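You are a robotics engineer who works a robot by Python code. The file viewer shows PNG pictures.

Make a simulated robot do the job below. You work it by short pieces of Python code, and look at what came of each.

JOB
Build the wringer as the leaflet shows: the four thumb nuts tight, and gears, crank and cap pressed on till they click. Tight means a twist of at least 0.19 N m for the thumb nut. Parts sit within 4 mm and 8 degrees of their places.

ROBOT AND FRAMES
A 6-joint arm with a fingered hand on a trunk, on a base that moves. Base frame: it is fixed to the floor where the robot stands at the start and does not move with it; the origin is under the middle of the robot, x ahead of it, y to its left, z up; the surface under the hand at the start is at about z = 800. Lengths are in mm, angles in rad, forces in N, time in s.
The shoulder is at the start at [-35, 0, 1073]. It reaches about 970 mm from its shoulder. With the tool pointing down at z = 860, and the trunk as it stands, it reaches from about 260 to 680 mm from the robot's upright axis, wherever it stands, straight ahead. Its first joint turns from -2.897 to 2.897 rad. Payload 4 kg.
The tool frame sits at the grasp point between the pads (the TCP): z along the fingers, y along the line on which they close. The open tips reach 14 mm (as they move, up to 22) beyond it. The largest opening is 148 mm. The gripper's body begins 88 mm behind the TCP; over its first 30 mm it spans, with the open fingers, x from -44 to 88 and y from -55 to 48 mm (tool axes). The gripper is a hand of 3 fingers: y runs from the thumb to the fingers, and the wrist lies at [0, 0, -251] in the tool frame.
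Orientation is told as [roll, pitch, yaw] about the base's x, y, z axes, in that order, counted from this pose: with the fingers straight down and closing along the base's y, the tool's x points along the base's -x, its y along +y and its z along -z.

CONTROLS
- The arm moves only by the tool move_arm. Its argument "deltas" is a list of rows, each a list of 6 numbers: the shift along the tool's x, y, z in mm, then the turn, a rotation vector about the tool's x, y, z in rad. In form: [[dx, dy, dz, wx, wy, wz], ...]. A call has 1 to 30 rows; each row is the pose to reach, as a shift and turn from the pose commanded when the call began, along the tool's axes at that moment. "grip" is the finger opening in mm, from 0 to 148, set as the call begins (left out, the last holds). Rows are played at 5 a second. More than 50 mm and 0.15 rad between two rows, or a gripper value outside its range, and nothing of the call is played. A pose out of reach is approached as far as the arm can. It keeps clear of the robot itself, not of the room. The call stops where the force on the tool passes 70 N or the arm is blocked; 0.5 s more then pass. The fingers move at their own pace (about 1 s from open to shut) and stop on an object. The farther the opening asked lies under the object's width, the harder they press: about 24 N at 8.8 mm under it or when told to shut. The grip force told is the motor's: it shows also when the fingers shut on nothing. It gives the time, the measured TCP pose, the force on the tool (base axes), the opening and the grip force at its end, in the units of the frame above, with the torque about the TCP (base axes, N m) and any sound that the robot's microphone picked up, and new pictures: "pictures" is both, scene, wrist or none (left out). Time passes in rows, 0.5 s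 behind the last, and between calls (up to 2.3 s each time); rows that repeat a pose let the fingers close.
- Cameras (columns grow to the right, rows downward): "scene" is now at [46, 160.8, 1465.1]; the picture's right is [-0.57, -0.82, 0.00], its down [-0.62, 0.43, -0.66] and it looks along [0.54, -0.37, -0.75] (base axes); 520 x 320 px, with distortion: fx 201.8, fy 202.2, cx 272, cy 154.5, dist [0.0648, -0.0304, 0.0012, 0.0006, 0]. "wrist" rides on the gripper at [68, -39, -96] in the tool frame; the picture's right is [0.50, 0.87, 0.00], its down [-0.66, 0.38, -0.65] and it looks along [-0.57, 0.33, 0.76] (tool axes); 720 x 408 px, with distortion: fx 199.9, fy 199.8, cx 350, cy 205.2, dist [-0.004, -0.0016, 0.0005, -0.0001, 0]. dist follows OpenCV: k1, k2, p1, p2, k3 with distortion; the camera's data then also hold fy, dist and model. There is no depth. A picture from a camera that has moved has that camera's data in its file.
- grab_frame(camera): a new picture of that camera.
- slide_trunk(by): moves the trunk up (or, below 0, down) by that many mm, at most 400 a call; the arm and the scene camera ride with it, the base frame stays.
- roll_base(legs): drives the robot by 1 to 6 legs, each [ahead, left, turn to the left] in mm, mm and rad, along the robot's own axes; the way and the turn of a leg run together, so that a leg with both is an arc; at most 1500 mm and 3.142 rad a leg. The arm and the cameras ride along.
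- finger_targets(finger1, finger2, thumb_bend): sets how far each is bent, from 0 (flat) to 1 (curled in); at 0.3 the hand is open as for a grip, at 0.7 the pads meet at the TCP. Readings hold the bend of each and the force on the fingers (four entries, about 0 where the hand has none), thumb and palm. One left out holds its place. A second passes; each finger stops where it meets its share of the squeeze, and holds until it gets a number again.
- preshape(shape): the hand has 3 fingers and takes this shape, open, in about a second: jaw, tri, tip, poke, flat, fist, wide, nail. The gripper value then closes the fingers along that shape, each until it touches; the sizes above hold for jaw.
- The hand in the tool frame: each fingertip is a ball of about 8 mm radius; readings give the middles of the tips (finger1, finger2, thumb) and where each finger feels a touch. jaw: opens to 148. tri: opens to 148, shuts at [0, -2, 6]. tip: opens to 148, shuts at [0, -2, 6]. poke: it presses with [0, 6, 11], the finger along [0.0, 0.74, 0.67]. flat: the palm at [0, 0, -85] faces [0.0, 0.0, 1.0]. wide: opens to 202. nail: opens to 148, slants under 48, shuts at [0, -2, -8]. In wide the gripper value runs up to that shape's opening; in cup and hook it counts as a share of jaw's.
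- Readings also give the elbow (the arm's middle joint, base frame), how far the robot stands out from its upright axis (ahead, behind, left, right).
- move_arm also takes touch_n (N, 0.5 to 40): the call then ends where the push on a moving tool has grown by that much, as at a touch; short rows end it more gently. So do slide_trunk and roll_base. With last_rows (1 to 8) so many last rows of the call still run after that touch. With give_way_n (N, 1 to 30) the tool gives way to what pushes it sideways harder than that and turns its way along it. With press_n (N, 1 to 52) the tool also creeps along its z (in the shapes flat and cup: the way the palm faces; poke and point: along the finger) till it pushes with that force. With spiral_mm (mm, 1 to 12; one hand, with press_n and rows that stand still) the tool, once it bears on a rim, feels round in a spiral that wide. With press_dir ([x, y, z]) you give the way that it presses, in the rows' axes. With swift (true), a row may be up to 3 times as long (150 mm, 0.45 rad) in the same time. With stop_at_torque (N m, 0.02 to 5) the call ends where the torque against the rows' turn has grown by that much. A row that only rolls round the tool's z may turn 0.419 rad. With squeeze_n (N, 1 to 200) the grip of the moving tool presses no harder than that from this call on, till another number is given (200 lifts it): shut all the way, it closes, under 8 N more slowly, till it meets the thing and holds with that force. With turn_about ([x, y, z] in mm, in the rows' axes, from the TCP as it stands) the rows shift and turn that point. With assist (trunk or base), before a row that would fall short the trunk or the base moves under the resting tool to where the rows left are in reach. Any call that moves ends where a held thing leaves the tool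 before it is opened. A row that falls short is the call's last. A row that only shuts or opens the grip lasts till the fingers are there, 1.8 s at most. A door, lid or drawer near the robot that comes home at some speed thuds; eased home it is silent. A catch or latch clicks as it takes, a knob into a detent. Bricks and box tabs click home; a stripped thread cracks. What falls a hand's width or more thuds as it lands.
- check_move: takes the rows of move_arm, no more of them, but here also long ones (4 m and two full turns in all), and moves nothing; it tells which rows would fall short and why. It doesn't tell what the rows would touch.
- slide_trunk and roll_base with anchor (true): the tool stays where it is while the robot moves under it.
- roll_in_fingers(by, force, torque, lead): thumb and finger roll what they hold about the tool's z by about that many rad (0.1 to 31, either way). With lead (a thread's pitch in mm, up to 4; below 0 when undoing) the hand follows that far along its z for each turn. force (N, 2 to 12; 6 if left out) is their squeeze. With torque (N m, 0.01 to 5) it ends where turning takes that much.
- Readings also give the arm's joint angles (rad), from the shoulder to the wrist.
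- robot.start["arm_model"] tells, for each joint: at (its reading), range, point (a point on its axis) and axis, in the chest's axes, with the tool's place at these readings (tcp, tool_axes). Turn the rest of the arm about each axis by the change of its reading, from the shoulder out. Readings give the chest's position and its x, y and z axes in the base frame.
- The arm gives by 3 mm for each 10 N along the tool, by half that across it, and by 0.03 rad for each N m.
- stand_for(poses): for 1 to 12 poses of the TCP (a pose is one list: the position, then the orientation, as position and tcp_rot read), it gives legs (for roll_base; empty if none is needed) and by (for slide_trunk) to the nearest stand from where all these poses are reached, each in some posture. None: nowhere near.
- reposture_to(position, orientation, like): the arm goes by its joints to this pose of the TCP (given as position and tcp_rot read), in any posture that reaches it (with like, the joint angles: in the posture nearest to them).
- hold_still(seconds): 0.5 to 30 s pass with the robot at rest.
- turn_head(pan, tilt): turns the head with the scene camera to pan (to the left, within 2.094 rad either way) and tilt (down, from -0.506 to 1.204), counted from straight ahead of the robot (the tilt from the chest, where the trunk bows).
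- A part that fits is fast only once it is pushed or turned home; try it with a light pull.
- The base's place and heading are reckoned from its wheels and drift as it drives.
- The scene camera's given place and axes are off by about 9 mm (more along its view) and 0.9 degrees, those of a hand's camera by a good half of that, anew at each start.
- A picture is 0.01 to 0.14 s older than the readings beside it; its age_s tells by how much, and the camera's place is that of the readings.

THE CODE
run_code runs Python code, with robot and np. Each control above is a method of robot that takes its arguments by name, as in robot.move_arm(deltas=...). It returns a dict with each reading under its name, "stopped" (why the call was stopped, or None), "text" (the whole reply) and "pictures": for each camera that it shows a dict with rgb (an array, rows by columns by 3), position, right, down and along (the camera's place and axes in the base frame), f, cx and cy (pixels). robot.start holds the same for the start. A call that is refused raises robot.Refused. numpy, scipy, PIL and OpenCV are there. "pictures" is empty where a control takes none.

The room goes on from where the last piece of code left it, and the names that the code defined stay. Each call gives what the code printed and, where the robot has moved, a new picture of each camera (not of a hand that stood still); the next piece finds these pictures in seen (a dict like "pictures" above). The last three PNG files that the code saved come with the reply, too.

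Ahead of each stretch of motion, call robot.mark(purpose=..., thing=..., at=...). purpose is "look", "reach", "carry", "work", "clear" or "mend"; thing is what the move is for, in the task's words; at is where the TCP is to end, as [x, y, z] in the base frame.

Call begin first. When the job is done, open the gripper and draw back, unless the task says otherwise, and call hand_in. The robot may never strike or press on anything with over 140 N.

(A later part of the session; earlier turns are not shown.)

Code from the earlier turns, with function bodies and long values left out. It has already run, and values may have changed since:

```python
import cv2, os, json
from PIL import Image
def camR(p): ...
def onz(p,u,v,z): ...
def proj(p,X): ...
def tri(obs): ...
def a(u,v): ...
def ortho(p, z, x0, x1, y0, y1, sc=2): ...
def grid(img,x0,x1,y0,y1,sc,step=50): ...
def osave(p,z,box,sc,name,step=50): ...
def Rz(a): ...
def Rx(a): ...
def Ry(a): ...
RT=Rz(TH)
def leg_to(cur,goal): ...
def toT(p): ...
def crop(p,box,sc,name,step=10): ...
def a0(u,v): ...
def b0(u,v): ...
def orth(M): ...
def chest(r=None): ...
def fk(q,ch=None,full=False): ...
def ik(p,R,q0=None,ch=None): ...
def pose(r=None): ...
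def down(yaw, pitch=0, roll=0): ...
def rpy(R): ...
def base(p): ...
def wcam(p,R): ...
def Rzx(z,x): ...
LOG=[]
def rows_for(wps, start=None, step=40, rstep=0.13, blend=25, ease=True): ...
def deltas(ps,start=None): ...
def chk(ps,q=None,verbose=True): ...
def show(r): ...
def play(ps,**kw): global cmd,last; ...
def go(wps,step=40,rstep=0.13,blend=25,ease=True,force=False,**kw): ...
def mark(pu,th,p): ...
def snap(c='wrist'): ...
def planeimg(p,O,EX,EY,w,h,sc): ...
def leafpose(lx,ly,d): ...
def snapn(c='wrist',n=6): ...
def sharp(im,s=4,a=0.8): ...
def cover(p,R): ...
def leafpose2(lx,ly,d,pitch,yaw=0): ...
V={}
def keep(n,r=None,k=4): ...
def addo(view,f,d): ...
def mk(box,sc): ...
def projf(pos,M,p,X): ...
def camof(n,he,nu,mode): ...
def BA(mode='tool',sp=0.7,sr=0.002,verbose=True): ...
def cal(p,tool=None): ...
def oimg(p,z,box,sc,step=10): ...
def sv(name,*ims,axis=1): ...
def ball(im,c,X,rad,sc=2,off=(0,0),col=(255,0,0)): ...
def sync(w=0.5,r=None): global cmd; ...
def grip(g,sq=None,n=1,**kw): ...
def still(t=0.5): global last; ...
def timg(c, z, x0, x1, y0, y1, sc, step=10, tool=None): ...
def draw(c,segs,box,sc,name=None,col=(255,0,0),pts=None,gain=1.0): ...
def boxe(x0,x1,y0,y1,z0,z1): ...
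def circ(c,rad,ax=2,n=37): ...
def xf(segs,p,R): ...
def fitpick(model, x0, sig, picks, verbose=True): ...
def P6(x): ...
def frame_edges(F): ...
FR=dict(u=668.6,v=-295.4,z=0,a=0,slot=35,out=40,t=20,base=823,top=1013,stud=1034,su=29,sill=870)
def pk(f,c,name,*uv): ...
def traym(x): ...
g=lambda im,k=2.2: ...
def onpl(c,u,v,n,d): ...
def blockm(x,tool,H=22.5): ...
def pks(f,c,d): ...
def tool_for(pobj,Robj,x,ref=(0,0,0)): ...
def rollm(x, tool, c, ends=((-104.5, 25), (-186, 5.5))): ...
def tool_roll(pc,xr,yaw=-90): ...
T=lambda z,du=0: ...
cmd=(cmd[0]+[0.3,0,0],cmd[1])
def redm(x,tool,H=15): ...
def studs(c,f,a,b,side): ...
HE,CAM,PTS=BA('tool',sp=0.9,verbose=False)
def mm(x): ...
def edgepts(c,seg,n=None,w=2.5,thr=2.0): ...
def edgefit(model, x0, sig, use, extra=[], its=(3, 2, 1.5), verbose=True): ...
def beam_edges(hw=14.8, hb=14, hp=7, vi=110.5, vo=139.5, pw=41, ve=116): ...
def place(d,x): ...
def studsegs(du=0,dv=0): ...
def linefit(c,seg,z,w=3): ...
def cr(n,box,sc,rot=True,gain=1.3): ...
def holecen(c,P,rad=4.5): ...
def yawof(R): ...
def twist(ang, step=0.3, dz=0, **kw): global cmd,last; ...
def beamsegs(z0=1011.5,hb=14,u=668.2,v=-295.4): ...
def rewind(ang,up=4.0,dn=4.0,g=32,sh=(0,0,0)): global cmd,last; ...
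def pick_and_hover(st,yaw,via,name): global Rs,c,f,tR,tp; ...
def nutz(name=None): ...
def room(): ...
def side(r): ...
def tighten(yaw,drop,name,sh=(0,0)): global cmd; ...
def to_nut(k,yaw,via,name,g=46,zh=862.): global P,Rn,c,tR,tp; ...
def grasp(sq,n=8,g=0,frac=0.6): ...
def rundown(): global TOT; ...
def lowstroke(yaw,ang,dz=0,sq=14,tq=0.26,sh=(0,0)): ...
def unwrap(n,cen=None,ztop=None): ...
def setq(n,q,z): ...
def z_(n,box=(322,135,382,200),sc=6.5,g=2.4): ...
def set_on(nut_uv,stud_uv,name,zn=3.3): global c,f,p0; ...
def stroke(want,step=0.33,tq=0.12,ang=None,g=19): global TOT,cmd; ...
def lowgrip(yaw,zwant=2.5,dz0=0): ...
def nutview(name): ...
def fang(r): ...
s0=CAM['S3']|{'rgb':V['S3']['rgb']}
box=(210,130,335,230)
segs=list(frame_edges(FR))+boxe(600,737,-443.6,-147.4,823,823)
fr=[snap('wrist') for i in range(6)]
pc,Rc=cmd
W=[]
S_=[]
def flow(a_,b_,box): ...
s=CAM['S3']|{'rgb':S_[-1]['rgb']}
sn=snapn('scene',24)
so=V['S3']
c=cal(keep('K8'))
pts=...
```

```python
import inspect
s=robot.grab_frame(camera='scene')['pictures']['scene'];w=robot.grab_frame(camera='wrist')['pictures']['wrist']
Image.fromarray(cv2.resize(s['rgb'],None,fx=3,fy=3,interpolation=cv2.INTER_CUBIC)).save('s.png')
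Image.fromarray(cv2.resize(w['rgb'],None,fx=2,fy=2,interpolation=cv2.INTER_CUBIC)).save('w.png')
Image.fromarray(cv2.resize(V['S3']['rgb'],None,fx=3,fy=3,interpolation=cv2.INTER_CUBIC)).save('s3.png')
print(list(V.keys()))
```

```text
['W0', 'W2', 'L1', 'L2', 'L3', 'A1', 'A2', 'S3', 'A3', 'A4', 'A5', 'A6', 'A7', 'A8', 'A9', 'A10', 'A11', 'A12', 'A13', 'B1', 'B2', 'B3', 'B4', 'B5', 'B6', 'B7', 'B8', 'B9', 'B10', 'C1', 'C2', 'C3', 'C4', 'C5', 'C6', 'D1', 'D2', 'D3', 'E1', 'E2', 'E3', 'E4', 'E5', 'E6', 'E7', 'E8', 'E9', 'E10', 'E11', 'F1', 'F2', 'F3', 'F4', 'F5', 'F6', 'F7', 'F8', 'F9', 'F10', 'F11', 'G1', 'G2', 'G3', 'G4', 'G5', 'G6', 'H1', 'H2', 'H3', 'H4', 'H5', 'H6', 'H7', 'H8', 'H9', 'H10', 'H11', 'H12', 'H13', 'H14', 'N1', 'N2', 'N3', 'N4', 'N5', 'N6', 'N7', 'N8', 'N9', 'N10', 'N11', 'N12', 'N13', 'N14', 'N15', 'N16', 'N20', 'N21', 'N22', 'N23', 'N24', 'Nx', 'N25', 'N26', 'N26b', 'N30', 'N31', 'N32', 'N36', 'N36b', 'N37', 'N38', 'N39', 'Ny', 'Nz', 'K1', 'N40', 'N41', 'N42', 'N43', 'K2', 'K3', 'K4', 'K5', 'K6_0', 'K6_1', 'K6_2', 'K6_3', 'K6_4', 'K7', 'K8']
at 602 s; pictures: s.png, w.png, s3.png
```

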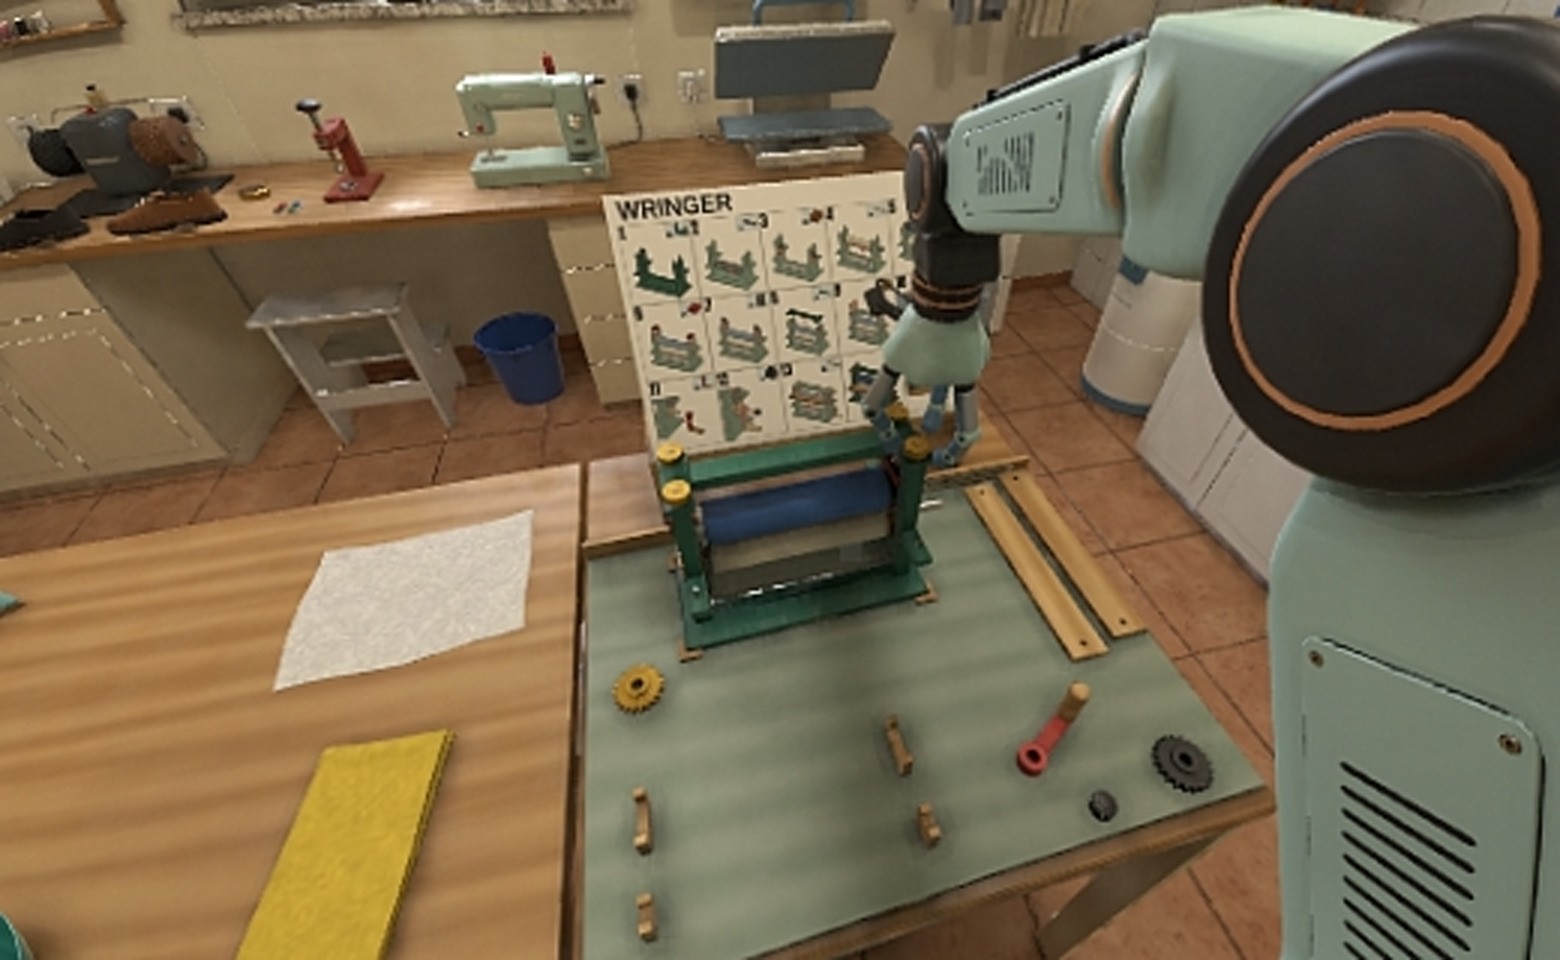

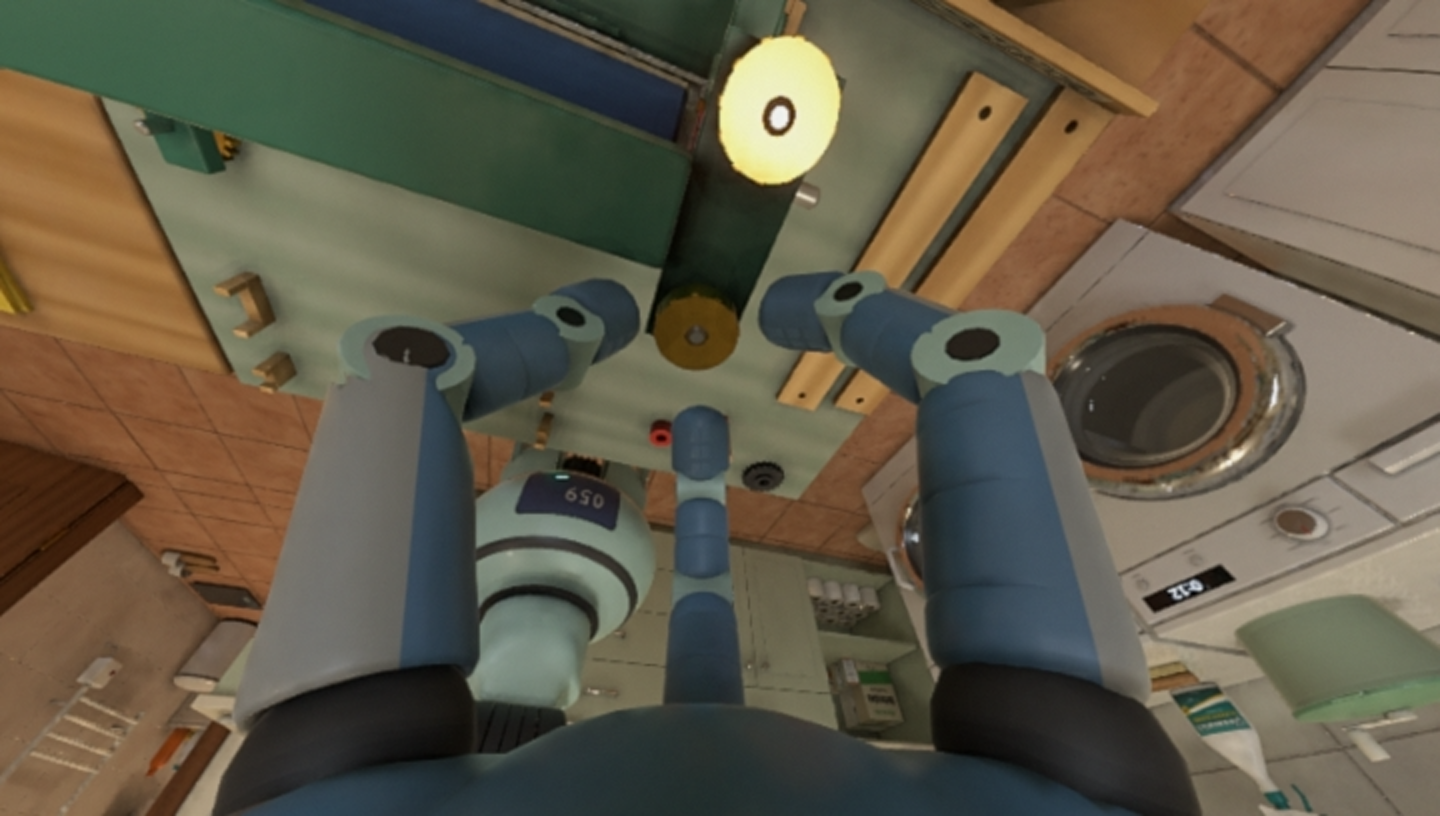

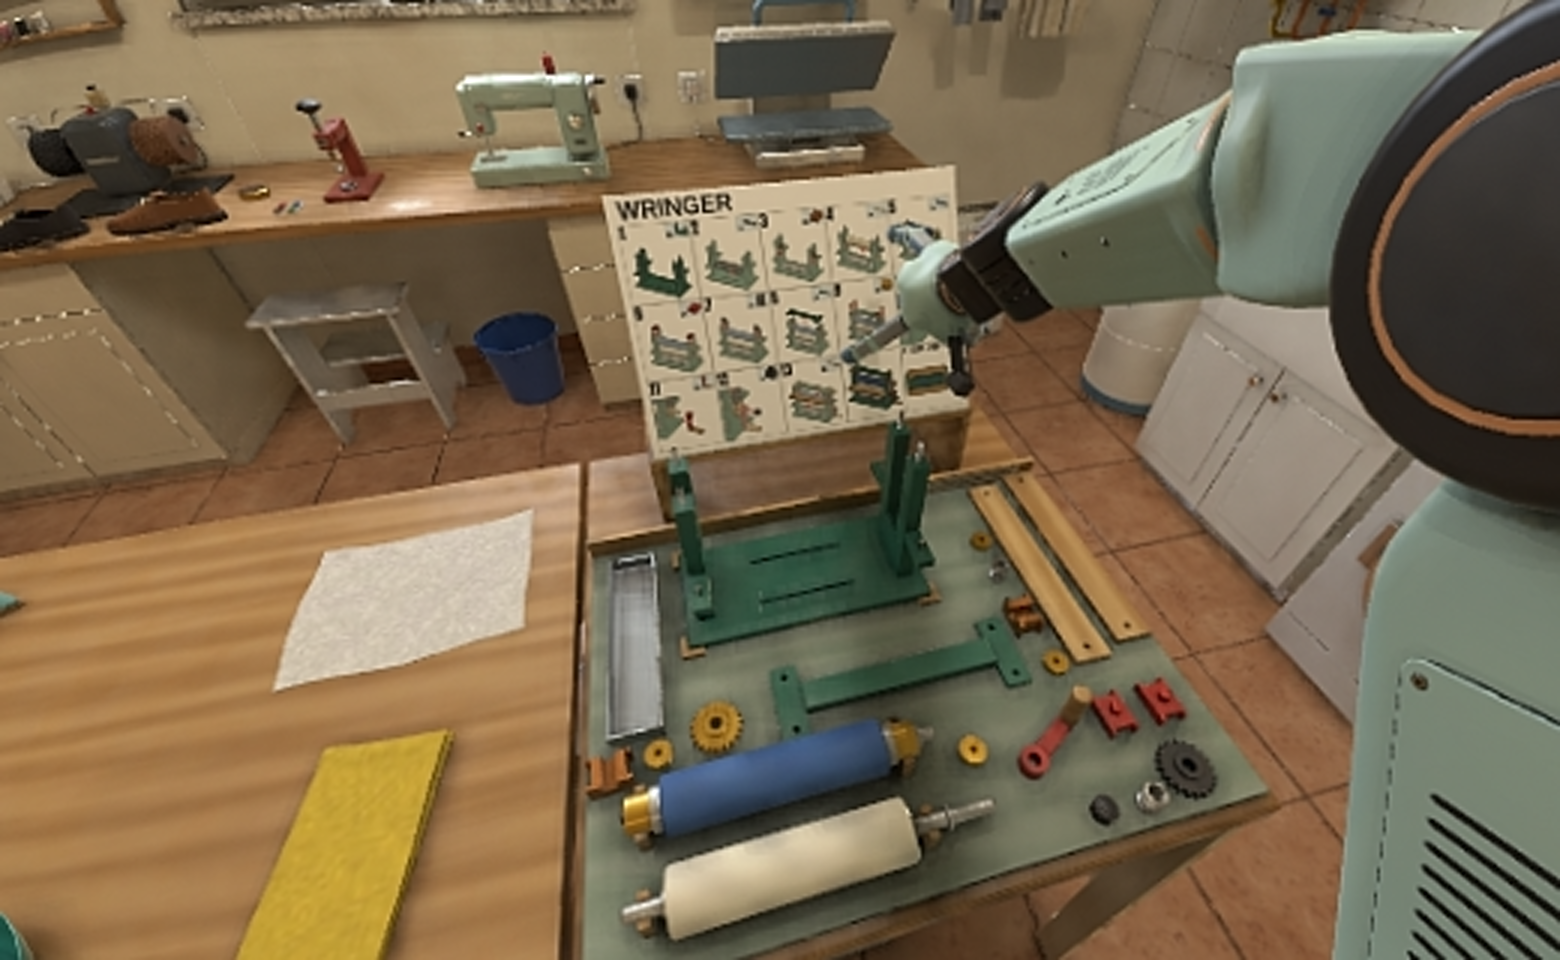

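```python
S=CAM['S3']|{'rgb':snapn('scene',4)['rgb']};V['S9']=S
print(onz((S,717/3,727/3),825) if False else '')
```

```text
at 602 s; pictures: none, as the robot has not moved
```

```python
S0=CAM['S3']|{'rgb':V['S3']['rgb']}
print('gear early',onz(S0,717/3-.33,727/3-.33,822).round(1),'now',onz(S,638/3-.33,688/3-.33,822).round(1))
bx=(280,800,-700,0)
a=oimg(S0,812.3,bx,1.6,50);b=oimg(S,812.3,bx,1.6,50)
Image.fromarray(a).save('a.png');Image.fromarray(b).save('b.png')
print([ (k,V[k]['r']['time']) for k in V if 'r' in V[k]])
```

```text
gear early [ 500.4 -165.3  822. ] now [564.5 -88.4 822. ]
[('A1', 14.8), ('A2', 17.5), ('A3', 18.8), ('A4', 22.1), ('A5', 24.6), ('A6', 28.3), ('A7', 30.3), ('A8', 32.1), ('A9', 34.2), ('A10', 36.8), ('A11', 38.4), ('A12', 55.2), ('A13', 56.3), ('B1', 59.4), ('B2', 64.2), ('B3', 66.0), ('B4', 69.2), ('B5', 73.2), ('B6', 76.1), ('B7', 79.0), ('B8', 84.5), ('B9', 86.9), ('B10', 93.5), ('C1', 96.8), ('C2', 109.4), ('C3', 111.1), ('C4', 115.2), ('C5', 117.3), ('C6', 118.5), ('D1', 121.0), ('D2', 130.8), ('D3', 135.7), ('E1', 141.1), ('E2', 143.6), ('E3', 148.0), ('E4', 151.3), ('E5', 154.1), ('E6', 156.2), ('E7', 159.6), ('E8', 165.9), ('E9', 168.4), ('E10', 171.3), ('E11', 173.5), ('F1', 175.8), ('F2', 176.7), ('F3', 177.9), ('F4', 181.6), ('F5', 183.8), ('F6', 185.2), ('F7', 188.0), ('F8', 189.1), ('F9', 190.9), ('F10', 192.6), ('F11', 193.8), ('G1', 196.4), ('G2', 197.5), ('G3', 200.8), ('G4', 204.4), ('G5', 206.5), ('G6', 209.0), ('H1', 212.5), ('H2', 213.6), ('H3', 216.1), ('H4', 217.9), ('H5', 221.8), ('H6', 223.1), ('H7', 225.3), ('H8', 228.3), ('H9', 230.3), ('H10', 234.1), ('H11', 236.0), ('H12', 239.8), ('H13', 242.5), ('H14', 243.8), ('N1', 246.7), ('N2', 247.6), ('N3', 250.7), ('N4', 255.3), ('N5', 258.6), ('N6', 261.1), ('N7',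 263.4), ('N8', 267.7), ('N9', 275.3), ('N10', 283.2), ('N11', 289.5), ('N12', 300.7), ('N13', 311.5), ('N14', 320.1), ('N15', 323.6), ('N16', 327.1), ('N20', 334.0), ('N21', 339.9), ('N22', 343.1), ('N30', 401.7), ('N31', 411.3), ('N32', 414.3), ('N38', 477.5), ('N39', 482.5), ('K1', 504.5), ('N40', 510.9), ('N41', 514.6), ('N42', 518.5), ('N43', 521.5), ('K7', 597.6), ('K8', 601.7)]
at 602 s; pictures: a.png, b.png
```

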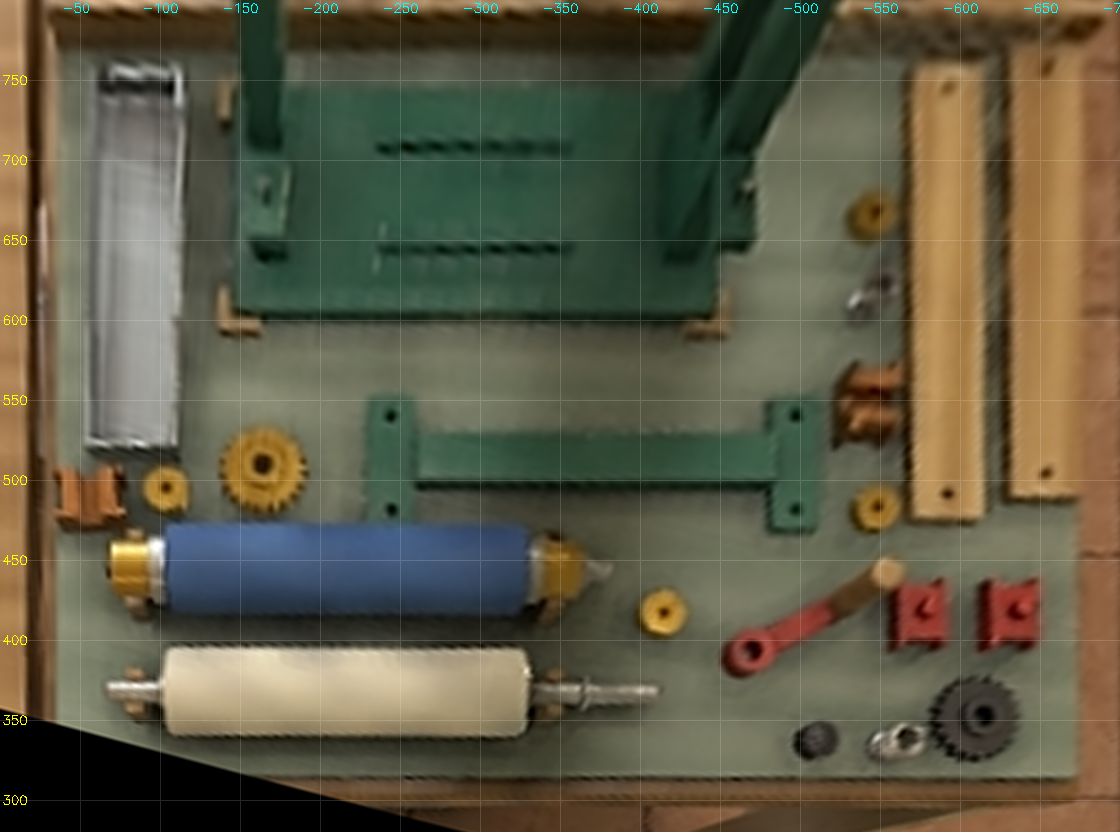

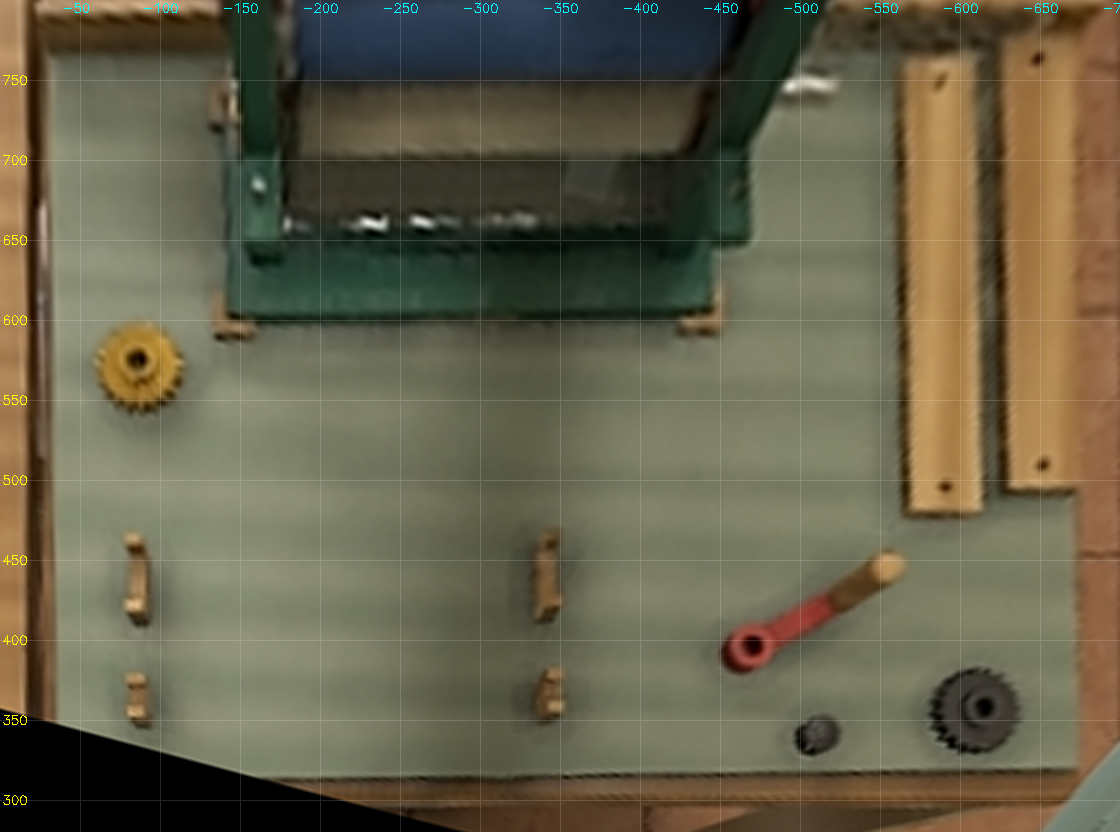

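```python
def yel(c,P):
    Xc=(np.array(P)-c['position'])@camR(c)
    if Xc[2]<20: return None
    q=proj(c,P)[0]
    if not(4<q[0]<716 and 4<q[1]<404): return None
    return c['rgb'][int(q[1])-1:int(q[1])+2,int(q[0])-1:int(q[0])+2].mean((0,1)).round(0)
for k in V:
    if 'r' in V[k]:
        c=cal(V[k]);o=[]
        for P0 in((503.6,-164.9,820),(567,-88,820)):
            n=0;m=0
            for a_ in np.arange(0,6.28,.5):
                y=yel(c,np.array(P0)+[17*np.cos(a_),17*np.sin(a_),0])
                if y is not None:
                    m+=1;n+=(y[0]>2.2*y[2] and y[1]>1.7*y[2] and y[0]>40)
            o.append((int(n),m))
        print(k,V[k]['r']['time'],o,V[k]['tool'][0].round(0))
```

```text
A1 14.8 [(3, 3), (0, 0)] [ 639. -230. 1084.]
A2 17.5 [(13, 13), (0, 13)] [624. -54. 986.]
A3 18.8 [(0, 13), (0, 13)] [624. -97. 880.]
A4 22.1 [(3, 13), (0, 13)] [627. -99. 830.]
A5 24.6 [(0, 13), (0, 13)] [ 627.  -91. 1000.]
A6 28.3 [(0, 0), (0, 0)] [ 683. -295. 1039.]
A7 30.3 [(0, 0), (0, 0)] [ 685. -294. 1016.]
A8 32.1 [(0, 0), (0, 2)] [ 684. -296.  990.]
A9 34.2 [(0, 0), (0, 0)] [ 687. -295.  849.]
A10 36.8 [(0, 0), (0, 0)] [ 686. -295.  843.]
A11 38.4 [(0, 0), (0, 0)] [ 686. -294.  843.]
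A12 55.2 [(0, 0), (0, 0)] [ 686. -296.  843.]
A13 56.3 [(0, 0), (0, 0)] [ 686. -296.  843.]
B1 59.4 [(13, 13), (0, 13)] [495. -59. 873.]
B2 64.2 [(13, 13), (0, 13)] [496. -60. 835.]
B3 66.0 [(13, 13), (0, 13)] [498. -61. 898.]
B4 69.2 [(0, 0), (0, 13)] [ 669. -151. 1040.]
B5 73.2 [(0, 0), (0, 13)] [ 668. -151.  951.]
B6 76.1 [(0, 0), (0, 13)] [ 670. -151. 1058.]
B7 79.0 [(13, 13), (0, 13)] [ 540. -522.  872.]
B8 84.5 [(13, 13), (0, 13)] [ 541. -522.  906.]
B9 86.9 [(13, 13), (0, 13)] [ 668. -404. 1042.]
B10 93.5 [(13, 13), (0, 13)] [ 668. -402. 1061.]
C1 96.8 [(0, 13), (0, 13)] [ 372. -216.  895.]
C2 109.4 [(3, 13), (0, 7)] [ 376. -217.  839.]
C3 111.1 [(13, 13), (0, 13)] [ 385. -218.  906.]
C4 115.2 [(0, 2), (0, 0)] [ 688. -298.  920.]
C5 117.3 [(1, 3), (0, 0)] [ 688. -298.  894.]
C6 118.5 [(1, 3), (0, 0)] [ 688. -298.  894.]
D1 121.0 [(7, 13), (0, 13)] [ 445. -215.  894.]
D2 130.8 [(0, 0), (0, 0)] [ 689. -297. 1039.]
D3 135.7 [(0, 0), (0, 2)] [ 689. -297.  944.]
E1 141.1 [(0, 13), (0, 13)] [ 405. -559.  925.]
E2 143.6 [(0, 13), (0, 13)] [ 413. -555.  829.]
E3 148.0 [(0, 13), (0, 13)] [ 413. -556.  901.]
E4 151.3 [(0, 0), (13, 13)] [ 668. -157. 1036.]
E5 154.1 [(0, 0), (13, 13)] [ 667. -156.  988.]
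E6 156.2 [(0, 0), (13, 13)] [ 667. -157. 1056.]
E7 159.6 [(0, 13), (0, 13)] [ 412. -610.  880.]
E8 165.9 [(0, 13), (0, 13)] [ 414. -610.  898.]
E9 168.4 [(0, 13), (11, 13)] [ 668. -408. 1036.]
E10 171.3 [(0, 13), (13, 13)] [ 665. -406.  987.]
E11 173.5 [(0, 13), (10, 13)] [ 666. -408. 1055.]
F1 175.8 [(0, 3), (0, 8)] [ 613. -526.  875.]
F2 176.7 [(0, 0), (0, 3)] [ 612. -528.  840.]
F3 177.9 [(0, 0), (0, 3)] [ 612. -528.  840.]
F4 181.6 [(0, 0), (0, 3)] [ 612. -528.  840.]
F5 183.8 [(0, 0), (0, 3)] [ 612. -528.  840.]
F6 185.2 [(0, 3), (1, 10)] [ 612. -528.  872.]
F7 188.0 [(0, 13), (10, 13)] [ 666. -411. 1046.]
F8 189.1 [(0, 13), (11, 13)] [ 667. -409. 1022.]
F9 190.9 [(0, 13), (13, 13)] [ 668. -409. 1011.]
F10 192.6 [(0, 13), (13, 13)] [ 669. -409. 1009.]
F11 193.8 [(0, 13), (10, 13)] [ 668. -407. 1064.]
G1 196.4 [(0, 0), (0, 0)] [ 348. -546.  883.]
G2 197.5 [(1, 6), (0, 13)] [ 345. -547.  841.]
G3 200.8 [(1, 6), (0, 12)] [ 345. -547.  842.]
G4 204.4 [(0, 0), (13, 13)] [ 666. -158. 1046.]
G5 206.5 [(0, 0), (13, 13)] [ 667. -160. 1013.]
G6 209.0 [(0, 0), (13, 13)] [ 669. -159. 1067.]
H1 212.5 [(0, 2), (0, 0)] [ 514. -368.  875.]
H2 213.6 [(0, 0), (0, 0)] [ 514. -369.  830.]
H3 216.1 [(0, 0), (0, 0)] [ 515. -369.  829.]
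H4 217.9 [(0, 3), (0, 0)] [ 515. -370.  874.]
H5 221.8 [(0, 0), (0, 0)] [ 513. -369.  835.]
H6 223.1 [(0, 0), (0, 0)] [ 513. -369.  829.]
H7 225.3 [(0, 0), (0, 0)] [ 510. -369.  832.]
H8 228.3 [(0, 0), (0, 0)] [ 508. -369.  831.]
H9 230.3 [(0, 2), (0, 0)] [ 508. -369.  865.]
H10 234.1 [(0, 0), (0, 0)] [ 667. -296. 1070.]
H11 236.0 [(0, 0), (0, 0)] [ 667. -295. 1054.]
H12 239.8 [(0, 0), (0, 0)] [ 668. -296. 1050.]
H13 242.5 [(0, 0), (0, 0)] [ 667. -296. 1035.]
H14 243.8 [(0, 0), (0, 0)] [ 667. -296. 1034.]
N1 246.7 [(0, 13), (13, 13)] [ 490. -104.  861.]
N2 247.6 [(0, 13), (6, 13)] [ 487. -108.  829.]
N3 250.7 [(0, 13), (6, 13)] [ 487. -108.  829.]
N4 255.3 [(0, 13), (0, 13)] [ 697. -170. 1081.]
N5 258.6 [(0, 13), (0, 13)] [ 695. -170. 1041.]
N6 261.1 [(0, 6), (0, 0)] [ 695. -171. 1039.]
N7 263.4 [(0, 13), (9, 13)] [ 695. -170. 1039.]
N8 267.7 [(0, 13), (0, 13)] [ 695. -169. 1042.]
N9 275.3 [(0, 13), (7, 13)] [ 696. -171. 1040.]
N10 283.2 [(0, 0), (0, 0)] [ 695. -170. 1040.]
N11 289.5 [(0, 13), (5, 13)] [ 695. -170. 1043.]
N12 300.7 [(0, 13), (5, 13)] [ 695. -171. 1041.]
N13 311.5 [(0, 13), (5, 13)] [ 696. -170. 1042.]
N14 320.1 [(0, 0), (0, 0)] [ 695. -171. 1046.]
N15 323.6 [(0, 0), (0, 0)] [ 696. -171. 1037.]
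N16 327.1 [(0, 4), (0, 0)] [ 696. -171. 1037.]
N20 334.0 [(0, 13), (13, 13)] [ 413. -410.  860.]
N21 339.9 [(0, 13), (5, 13)] [ 637. -170. 1083.]
N22 343.1 [(0, 13), (5, 13)] [ 638. -169. 1043.]
N30 401.7 [(0, 8), (0, 10)] [ 475. -542.  861.]
N31 411.3 [(0, 13), (4, 13)] [ 693. -422. 1084.]
N32 414.3 [(0, 13), (0, 13)] [ 697. -419. 1042.]
N38 477.5 [(0, 13), (0, 13)] [ 697. -420. 1038.]
N39 482.5 [(0, 13), (0, 13)] [ 696. -419. 1039.]
K1 504.5 [(0, 13), (0, 13)] [ 695. -417. 1038.]
N40 510.9 [(0, 0), (0, 0)] [ 659. -541.  875.]
N41 514.6 [(0, 0), (0, 0)] [ 658. -540.  829.]
N42 518.5 [(0, 13), (0, 13)] [ 638. -419. 1084.]
N43 521.5 [(0, 13), (0, 13)] [ 638. -421. 1041.]
K7 597.6 [(0, 13), (0, 13)] [ 636. -420. 1036.]
K8 601.7 [(0, 13), (1, 13)] [ 638. -419. 1047.]
at 602 s; pictures: none, as the robot has not moved
```

```python
for r in LOG:
    if r['time']>560:
        p,R=pose(r);print('%.1f'%r['time'],p.round(1),'yaw %.0f'%yawof(R),'F',(RT.T@np.array(r['contact_force'])).round(1),'M',(RT.T@np.array(r['moment'])).round(2),'op',r['opening'],'gf',r['grip_force'],r['finger forces'],r['stopped'])
print(robot.start['text'] if 'text' in robot.start else '')
```

```text
560.4 [ 636.4 -419.1 1039.6] yaw 72 F [-0.1 -1.  -0.2] M [-0.06  0.02  0.  ] op 20.9 gf 9.8 [9.4, 9.2, 0.0, 0.0, 9.7, 0.1] None
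564.4 [ 635.7 -419.1 1042.3] yaw 174 F [-0.1 -1.4  4.1] M [0.03 0.   0.12] op 19.7 gf 10.5 [8.8, 5.4, 0.1, 0.0, 12.6, 0.0] None
564.9 [ 635.7 -419.1 1042.3] yaw 174 F [ 0.1 -0.2  4.1] M [ 0.02 -0.06  0.07] op 19.7 gf 10.0 [8.6, 5.6, 0.1, 0.0, 12.5, 0.0] None
568.1 [ 635.7 -421.3 1038.9] yaw -130 F [ 0.4 -0.7  0.3] M [-0.02 -0.01 -0.01] op 31.9 gf 0.1 [0.1, 0.0, 0.1, 0.1, 0.0, 0.0] None
568.6 [ 635.7 -421.1 1035.9] yaw -130 F [ 0.6  0.6 -0.1] M [ 0.04 -0.   -0.03] op 31.9 gf 0.0 [0.1, 0.1, 0.1, 0.0, 0.0, 0.0] None
570.4 [ 635.6 -421.3 1035.6] yaw -130 F [-0.7 -1.9 -0.7] M [-0.01  0.    0.06] op 22.1 gf 11.1 [10.3, 10.0, 0.0, 0.0, 11.0, 0.0] None
576.9 [ 631.1 -421.7 1037. ] yaw 165 F [-13.3  -3.9   1.6] M [-0.04  0.07  0.13] op 21.6 gf 16.0 [19.7, 6.3, 0.1, 0.0, 22.0, 0.1] None
577.4 [ 631.1 -421.7 1037. ] yaw 165 F [-14.1  -3.4   1.6] M [-0.04  0.02  0.1 ] op 21.7 gf 15.9 [20.1, 6.0, 0.1, 0.0, 21.9, 0.0] None
580.9 [ 635.7 -419.5 1036.4] yaw -165 F [-0.  -0.1 -0.7] M [-0.01  0.    0.  ] op 32.8 gf 0.0 [0.0, 0.0, 0.0, 0.1, 0.0, 0.0] None
582.4 [ 635.7 -419.3 1035.9] yaw -165 F [-0.1  0.7 -0.2] M [-0.   -0.01  0.02] op 21.1 gf 14.0 [12.5, 11.8, 0.0, 0.1, 12.5, 0.0] None
585.9 [ 633.1 -415.4 1036.5] yaw 170 F [-9.1  7.5  2.4] M [0.06 0.05 0.08] op 13.5 gf 20.1 [12.9, 13.6, 0.0, 0.0, 19.0, 0.1] None
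586.4 [ 633.2 -415.5 1036.7] yaw 170 F [-8.6  8.3  1.6] M [0.07 0.05 0.14] op 13.9 gf 19.6 [12.7, 15.1, 0.0, 0.1, 19.7, 0.0] None
589.9 [ 636.8 -419.9 1035.3] yaw -133 F [ 0.1 -0.1  0.3] M [0.   0.01 0.05] op 31.9 gf 0.1 [0.4, 0.0, 0.1, 0.0, 0.0, 0.1] None
591.6 [ 636.8 -419.7 1035.6] yaw -133 F [0.7 0.8 0. ] M [-0.01  0.02  0.03] op 18.4 gf 3.4 [3.5, 2.7, 0.0, 0.1, 3.4, 0.1] None
593.3 [ 636.9 -418.6 1036.2] yaw -144 F [ 0.3 -0.5  1. ] M [ 0.07 -0.01 -0.03] op 19.3 gf 1.8 [0.9, 0.4, 0.1, 0.0, 0.4, 0.1] None
594.3 [ 636.6 -418.7 1036.1] yaw -156 F [-2.  -2.9  8.3] M [ 0.16 -0.08  0.05] op 18.5 gf 1.8 [0.0, 0.0, 0.1, 0.0, 0.1, 0.0] None
595.5 [ 635.1 -420.6 1037.4] yaw -167 F [-4.  -2.6  3.9] M [0.13 0.   0.05] op 18.6 gf 0.6 [0.1, 0.1, 0.0, 0.0, 0.0, 0.1] None
596.7 [ 636.1 -418.8 1036.6] yaw -179 F [-0.3  1.9  0.6] M [0.   0.01 0.02] op 16.4 gf 0.4 [0.7, 0.0, 0.0, 0.0, 2.3, 0.0] None
597.6 [ 636.3 -420.  1035.7] yaw 170 F [-4.6  0.7  6.1] M [ 0.07 -0.14 -0.01] op 18.1 gf 2.9 [1.0, 0.1, 0.1, 0.1, 3.0, 0.1] None
600.7 [ 637.7 -419.2 1047.1] yaw 170 F [-0.4 -0.2 -0.5] M [-0.02 -0.02 -0.03] op 39.6 gf 0.1 [0.0, 0.1, 0.1, 0.0, 0.0, 0.0] None
601.2 [ 637.7 -419.2 1047. ] yaw 170 F [-1.1  0.   0.3] M [-0.01  0.03  0.01] op 39.6 gf 0.1 [0.1, 0.0, 0.0, 0.0, 0.0, 0.0] None
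601.7 [ 637.7 -419.2 1047. ] yaw 170 F [0.4 0.4 0.3] M [-0.03 -0.   -0.02] op 39.6 gf 0.1 [0.0, 0.1, 0.0, 0.0, 0.1, 0.0] None
time: 0.0
position: [339.1, 70.9, 1187.9]
tcp_rot: [0.0, -0.001, 0.0]
contact_force: [0.2, -0.1, 0.8]
moment: [0.01, -0.01, -0.05]
opening: 147.8
grip_force: 0.2
shape: jaw
bend: [0.3, 0.3, 0.3]
finger forces: [0.0, 0.1, 0.0, 0.0, 0.1, 0.0]
fingertips: [[71.8, 40.9, 5.8], [-71.0, 40.7, 6.4], [-0.9, -81.4, 6.7]]
joint angles: [-0.225, -0.182, 0.0, 1.721, -0.038, 1.438, -1.344]
elbow: [-3.3, -6.6, 1447.7]
trunk travel left (down, up): [-225.0, 92.0]
robot x, y, heading: [-1.9, 0.2, 0.001]
stands out: [421.0, 302.0, 358.0, 260.0]
chest position: [-64.5, -0.1, 1077.9]
chest axes: [[0.9857, 0.0, -0.1686], [0.0, 1.0, 0.0], [0.1686, 0.0, 0.9857]]
head pan, tilt: [-0.606, 0.853]
at 602 s; pictures: none, as the robot has not moved
```

```python
known=('time','position','tcp_rot','contact_force','moment','opening','grip_force','shape','bend','finger forces','fingertips','joint angles','elbow','trunk travel','robot x','stands out','chest','head pan','mean force')
for r in LOG:
    if 255<r['time']<=560:
        p,R=pose(r);ex=[l for l in r['text'].split('\n') if not l.startswith(known)]
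        if ex or r['stopped'] or abs(r['moment'][2])>0.11:
            print('%.1f'%r['time'],p.round(1),'yaw %.0f'%yawof(R),'F',(RT.T@np.array(r['contact_force'])).round(1),'Mz',r['moment'][2],'op',r['opening'],'gf',r['grip_force'],r['finger forces'][:5],ex)
```

```text
]"]
457.6 [ 695.6 -419.4 1045.4] yaw 121 F [-2.7  0.5  0. ] Mz 0.11 op 19.5 gf 10.4 [8.6, 6.1, 0.1, 0.1, 6.2] ['touch: [[10.2, 7.6, 11.1], [-12.8, 5.5, 11.5], [1.8, -13.0, 11.6]]', "joints allow a turn about the tool's z of: [0.349, -5.411]", 'stopped in row 20: the torque grew by the amount asked; the commanded pose is now the measured one']
460.6 [ 695.4 -421.6 1036.2] yaw 175 F [-0.8  0.1  0.5] Mz 0.01 op 32.7 gf 0.1 [0.1, 0.0, 0.0, 0.0, 0.0] ["joints allow a turn about the tool's z of: [1.396, -4.538]"]
462.4 [ 694.8 -420.  1036.1] yaw 175 F [-1.4 -0.6  0.8] Mz 0.04 op 22.7 gf 20.2 [16.7, 16.7, 0.0, 0.1, 19.4] ['touch: [[10.8, 5.0, 5.6], [-11.7, 6.2, 4.8], [0.8, -14.5, 5.3]]', "joints allow a turn about the tool's z of: [1.396, -4.538]"]
468.7 [ 694.2 -416.6 1035.8] yaw 124 F [-2.4  7.2  0.8] Mz 0.08 op 18.1 gf 20.3 [21.4, 16.7, 0.0, 0.0, 17.4] ['touch: [[3.6, 13.6, 2.6], [-8.9, -2.9, 6.4], [0.4, -10.8, 3.3]]', "joints allow a turn about the tool's z of: [0.524, -5.411]"]
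469.2 [ 694.1 -416.5 1035.8] yaw 124 F [-2.4  7.4  0. ] Mz 0.03 op 18.0 gf 20.4 [22.4, 17.7, 0.0, 0.0, 17.3] ['touch: [[4.6, 13.7, 3.1], [-8.5, -1.9, 7.1], [0.0, -11.4, 2.8]]']
473.8 [ 695.3 -420.8 1037.5] yaw -168 F [-1.3  0.1 -0.5] Mz -0.01 op 32.4 gf 0.0 [0.0, 0.0, 0.0, 0.0, 0.0] ["joints allow a turn about the tool's z of: [1.571, -4.189]"]
475.8 [ 695.2 -421.  1037.3] yaw -168 F [-0.7  0.3 -0.2] Mz 0.02 op 22.6 gf 14.4 [11.4, 11.7, 0.1, 0.0, 11.7] ['touch: [[11.1, 6.3, 5.1], [-10.9, 5.7, 4.9], [0.9, -12.9, 4.8]]', "joints allow a turn about the tool's z of: [1.571, -4.189]"]
477.5 [ 697.1 -419.5 1037.6] yaw 169 F [0.4 0.8 1. ] Mz 0.13 op 21.6 gf 14.1 [13.2, 14.0, 0.0, 0.0, 10.6] ['touch: [[10.9, 3.5, 5.5], [-12.3, 7.1, 5.7], [0.3, -11.9, 4.6]]', "joints allow a turn about the tool's z of: [1.222, -4.712]"]
482.0 [ 696.  -419.5 1039.1] yaw 138 F [-1.2  0.7  0.5] Mz 0.14 op 21.7 gf 17.7 [17.7, 16.0, 0.0, 0.1, 16.4] ['touch: [[9.1, 8.9, 5.0], [-11.8, 4.5, 4.7], [-0.2, -12.6, 5.5]]', "joints allow a turn about the tool's z of: [0.698, -5.236]"]
482.5 [ 695.8 -419.5 1039.1] yaw 138 F [-1.7  0.9 -0.4] Mz 0.08 op 21.7 gf 18.0 [18.2, 15.7, 0.0, 0.0, 16.5] ['touch: [[9.9, 7.6, 5.0], [-12.0, 4.5, 4.5], [-0.1, -12.1, 4.9]]']
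485.4 [ 695.7 -419.4 1036.5] yaw -167 F [-0.2  0.5 -0.6] Mz 0.01 op 32.6 gf 0.0 [0.0, 0.0, 0.1, 0.0, 0.1] ["joints allow a turn about the tool's z of: [1.745, -4.189]"]
486.8 [ 695.5 -419.5 1036. ] yaw -167 F [-0.5 -0.2  0. ] Mz 0.01 op 22.9 gf 9.9 [8.2, 8.9, 0.0, 0.0, 8.0] ['touch: [[10.3, 5.9, 5.4], [-11.4, 5.8, 6.0], [0.3, -13.2, 5.2]]', "joints allow a turn about the tool's z of: [1.745, -4.189]"]
492.4 [ 694.1 -419.6 1037.2] yaw 127 F [-0.1  1.4  0. ] Mz 0.24 op 22.8 gf 13.7 [15.1, 12.4, 0.0, 0.1, 12.9] ['touch: [[10.6, 7.5, 5.1], [-10.8, 7.1, 5.9], [1.0, -11.8, 4.6]]', "joints allow a turn about the tool's z of: [0.524, -5.411]"]
492.9 [ 694.1 -419.6 1037.2] yaw 127 F [ 0.2  0.4 -0.6] Mz 0.22 op 22.8 gf 13.6 [15.1, 12.4, 0.0, 0.0, 12.9] ['touch: [[11.5, 7.7, 5.3], [-11.1, 7.7, 5.2], [1.4, -12.4, 5.1]]']
495.7 [ 694.  -419.7 1037.4] yaw 180 F [ 0.5 -0.7  0.2] Mz 0.0 op 30.9 gf 0.0 [0.0, 0.0, 0.0, 0.1, 0.1] ["joints allow a turn about the tool's z of: [1.396, -4.363]"]
497.3 [ 695.5 -419.5 1037.1] yaw 180 F [3.5 1.8 1.1] Mz -0.06 op 22.2 gf 16.8 [14.8, 13.8, 0.0, 0.0, 16.0] ['touch: [[11.3, 6.1, 5.4], [-11.5, 6.8, 5.5], [-1.6, -11.7, 4.6]]', "joints allow a turn about the tool's z of: [1.396, -4.363]"]
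500.6 [ 695.3 -420.8 1037.1] yaw 142 F [-3.7 -0.7  1.5] Mz 0.14 op 20.5 gf 17.1 [6.8, 17.4, 0.0, 0.0, 19.9] ['touch: [[-3.1, 10.6, 3.8], [-11.4, 6.8, 5.0], [0.6, -13.4, 6.2]]', "joints allow a turn about the tool's z of: [0.698, -5.061]", 'stopped in row 11: the torque grew by the amount asked; the commanded pose is now the measured one']
501.1 [ 693.9 -418.3 1039.9] yaw 142 F [-1.   5.5  5.2] Mz 0.01 op 16.7 gf 17.5 [19.7, 16.5, 0.0, 0.1, 15.1] ['touch: [[-4.3, 14.1, 8.1], [-6.5, -9.6, 3.8], [-1.7, -11.7, 3.7]]']
504.5 [ 695.  -417.1 1038.2] yaw 142 F [0.3 0.5 0. ] Mz -0.02 op 32.4 gf 0.1 [0.0, 0.0, 0.0, 0.0, 0.0] ["joints allow a turn about the tool's z of: [0.698, -5.061]"]
505.6 [ 696.3 -420.7 1056.9] yaw 142 F [0.3 0.4 0.2] Mz 0.01 op 36.6 gf 0.0 [0.0, 0.0, 0.1, 0.0, 0.0] ["joints allow a turn about the tool's z of: [0.698, -5.061]"]
510.9 [ 659.4 -540.7  874.6] yaw -47 F [-0.1  0.9  0. ] Mz 0.01 op 36.6 gf 0.1 [0.0, 0.0, 0.0, 0.0, 0.1] ["joints allow a turn about the tool's z of: [4.014, -1.92]"]
513.0 [ 658.  -539.9  829.5] yaw -49 F [-0.1  0.4  0.5] Mz 0.01 op 36.6 gf 0.0 [0.1, 0.0, 0.0, 0.0, 0.1] ["joints allow a turn about the tool's z of: [4.014, -1.92]"]
514.6 [ 658.  -540.   829.4] yaw -49 F [-0.9  0.2 -0.9] Mz -0.02 op 21.3 gf 7.9 [6.6, 6.9, 0.0, 0.0, 6.6] ['touch: [[10.8, 7.0, 6.2], [-11.5, 6.1, 6.3], [-0.7, -11.5, 5.9]]', "joints allow a turn about the tool's z of: [4.014, -1.92]"]
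518.5 [ 637.6 -418.5 1084.3] yaw 71 F [-0.8  0.4 -0.6] Mz 0.02 op 21.5 gf 7.5 [6.7, 7.1, 0.1, 0.1, 5.8] ['touch: [[11.2, 6.9, 5.7], [-10.6, 8.2, 5.2], [0.8, -11.5, 4.4]]', "joints allow a turn about the tool's z of: [5.76, 0.0]"]
519.3 [ 636.8 -419.8 1056.9] yaw 71 F [ 1.   0.2 -0.5] Mz 0.0 op 22.1 gf 7.6 [6.6, 7.7, 0.0, 0.0, 6.5] ['touch: [[11.2, 7.1, 5.5], [-10.4, 6.8, 5.6], [0.6, -10.4, 4.9]]', "joints allow a turn about the tool's z of: [5.76, 0.0]"]
521.5 [ 637.9 -420.9 1041. ] yaw 71 F [1.4 0.3 1.4] Mz -0.01 op 21.7 gf 9.4 [7.7, 9.1, 0.0, 0.0, 8.1] ['touch: [[11.4, 8.6, 5.5], [-11.0, 7.9, 4.7], [0.3, -11.3, 5.2]]', "joints allow a turn about the tool's z of: [5.76, 0.0]", "stopped in row 9: the force on the tool changed by as much as was asked; the commanded pose now lies on the row's line, as far along as the tool got"]
524.8 [ 636.7 -420.1 1039.2] yaw 167 F [-6.   2.5  2.2] Mz 0.04 op 19.2 gf 9.1 [4.8, 8.3, 0.1, 0.1, 7.9] ['touch: [[10.3, 7.1, 3.8], [-10.7, 6.1, 3.5], [-0.3, -12.9, 4.3]]', "joints allow a turn about the tool's z of: [1.222, -4.712]"]
529.6 [ 637.2 -419.1 1040.7] yaw 72 F [ 0.6 -0.6  0.9] Mz -0.01 op 32.1 gf 0.1 [0.0, 0.1, 0.0, 0.0, 0.0] ["joints allow a turn about the tool's z of: [5.76, 0.0]"]
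530.6 [ 637.  -419.1 1041.1] yaw 72 F [-0.5  0.8  0.5] Mz 0.01 op 24.5 gf 9.9 [7.8, 7.2, 0.0, 0.1, 7.3] ['touch: [[11.0, 6.8, 4.9], [-10.7, 6.1, 4.6], [0.6, -13.3, 5.3]]', "joints allow a turn about the tool's z of: [5.76, 0.0]"]
534.7 [ 636.  -420.8 1042.4] yaw 98 F [-1.5  0.2 -0.7] Mz 0.01 op 23.0 gf 7.2 [6.1, 5.4, 0.1, 0.0, 4.9] ['touch: [[10.3, 5.8, 5.0], [-11.2, 7.3, 4.7], [0.3, -12.5, 4.6]]', "joints allow a turn about the tool's z of: [0.0, -5.934]"]
539.4 [ 636.1 -420.  1042. ] yaw 72 F [ 0.4 -0.2  0.2] Mz -0.02 op 32.4 gf 0.1 [0.0, 0.0, 0.0, 0.0, 0.0] ["joints allow a turn about the tool's z of: [5.76, 0.0]"]
540.5 [ 636.  -419.7 1041.2] yaw 72 F [ 0.5 -0.1  0.1] Mz 0.0 op 24.7 gf 9.6 [7.0, 7.2, 0.1, 0.0, 7.6] ['touch: [[10.0, 6.2, 5.6], [-10.8, 5.9, 4.8], [-0.3, -13.1, 4.9]]', "joints allow a turn about the tool's z of: [5.76, 0.0]"]
544.6 [ 635.7 -420.7 1044.4] yaw 97 F [-0.6  0.2  5.2] Mz 0.03 op 21.6 gf 6.1 [3.6, 3.1, 0.1, 0.0, 10.3] ['touch: [[10.3, 7.6, 10.1], [-11.4, 3.7, 11.8], [1.2, -13.2, 9.8]]', "joints allow a turn about the tool's z of: [0.0, -5.934]"]
549.4 [ 636.3 -420.1 1042.3] yaw 72 F [ 0.  -0.5 -0.1] Mz 0.0 op 31.3 gf 0.1 [0.1, 0.0, 0.0, 0.0, 0.1] ["joints allow a turn about the tool's z of: [5.76, 0.0]"]
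550.5 [ 636.6 -420.2 1042.5] yaw 72 F [ 0.  -1.4  1.1] Mz 0.01 op 23.5 gf 9.9 [6.7, 6.6, 0.0, 0.0, 7.5] ['touch: [[10.0, 6.0, 4.9], [-10.4, 7.4, 5.0], [-0.4, -13.4, 6.5]]', "joints allow a turn about the tool's z of: [5.76, 0.0]"]
554.6 [ 635.7 -419.6 1046.5] yaw 98 F [-0.   1.3  6.8] Mz -0.01 op 22.8 gf 7.8 [4.0, 4.2, 0.0, 0.0, 3.8] ['touch: [[9.7, 8.2, 10.5], [-10.8, 6.1, 10.5], [-0.1, -14.4, 11.8]]', "joints allow a turn about the tool's z of: [0.0, -5.934]"]
559.3 [ 636.1 -419.  1041.6] yaw 72 F [ 0.6  0.  -0.9] Mz -0.01 op 30.2 gf 0.0 [0.0, 0.0, 0.0, 0.1, 0.0] ["joints allow a turn about the tool's z of: [5.76, 0.0]"]
at 602 s; pictures: none, as the robot has not moved
```

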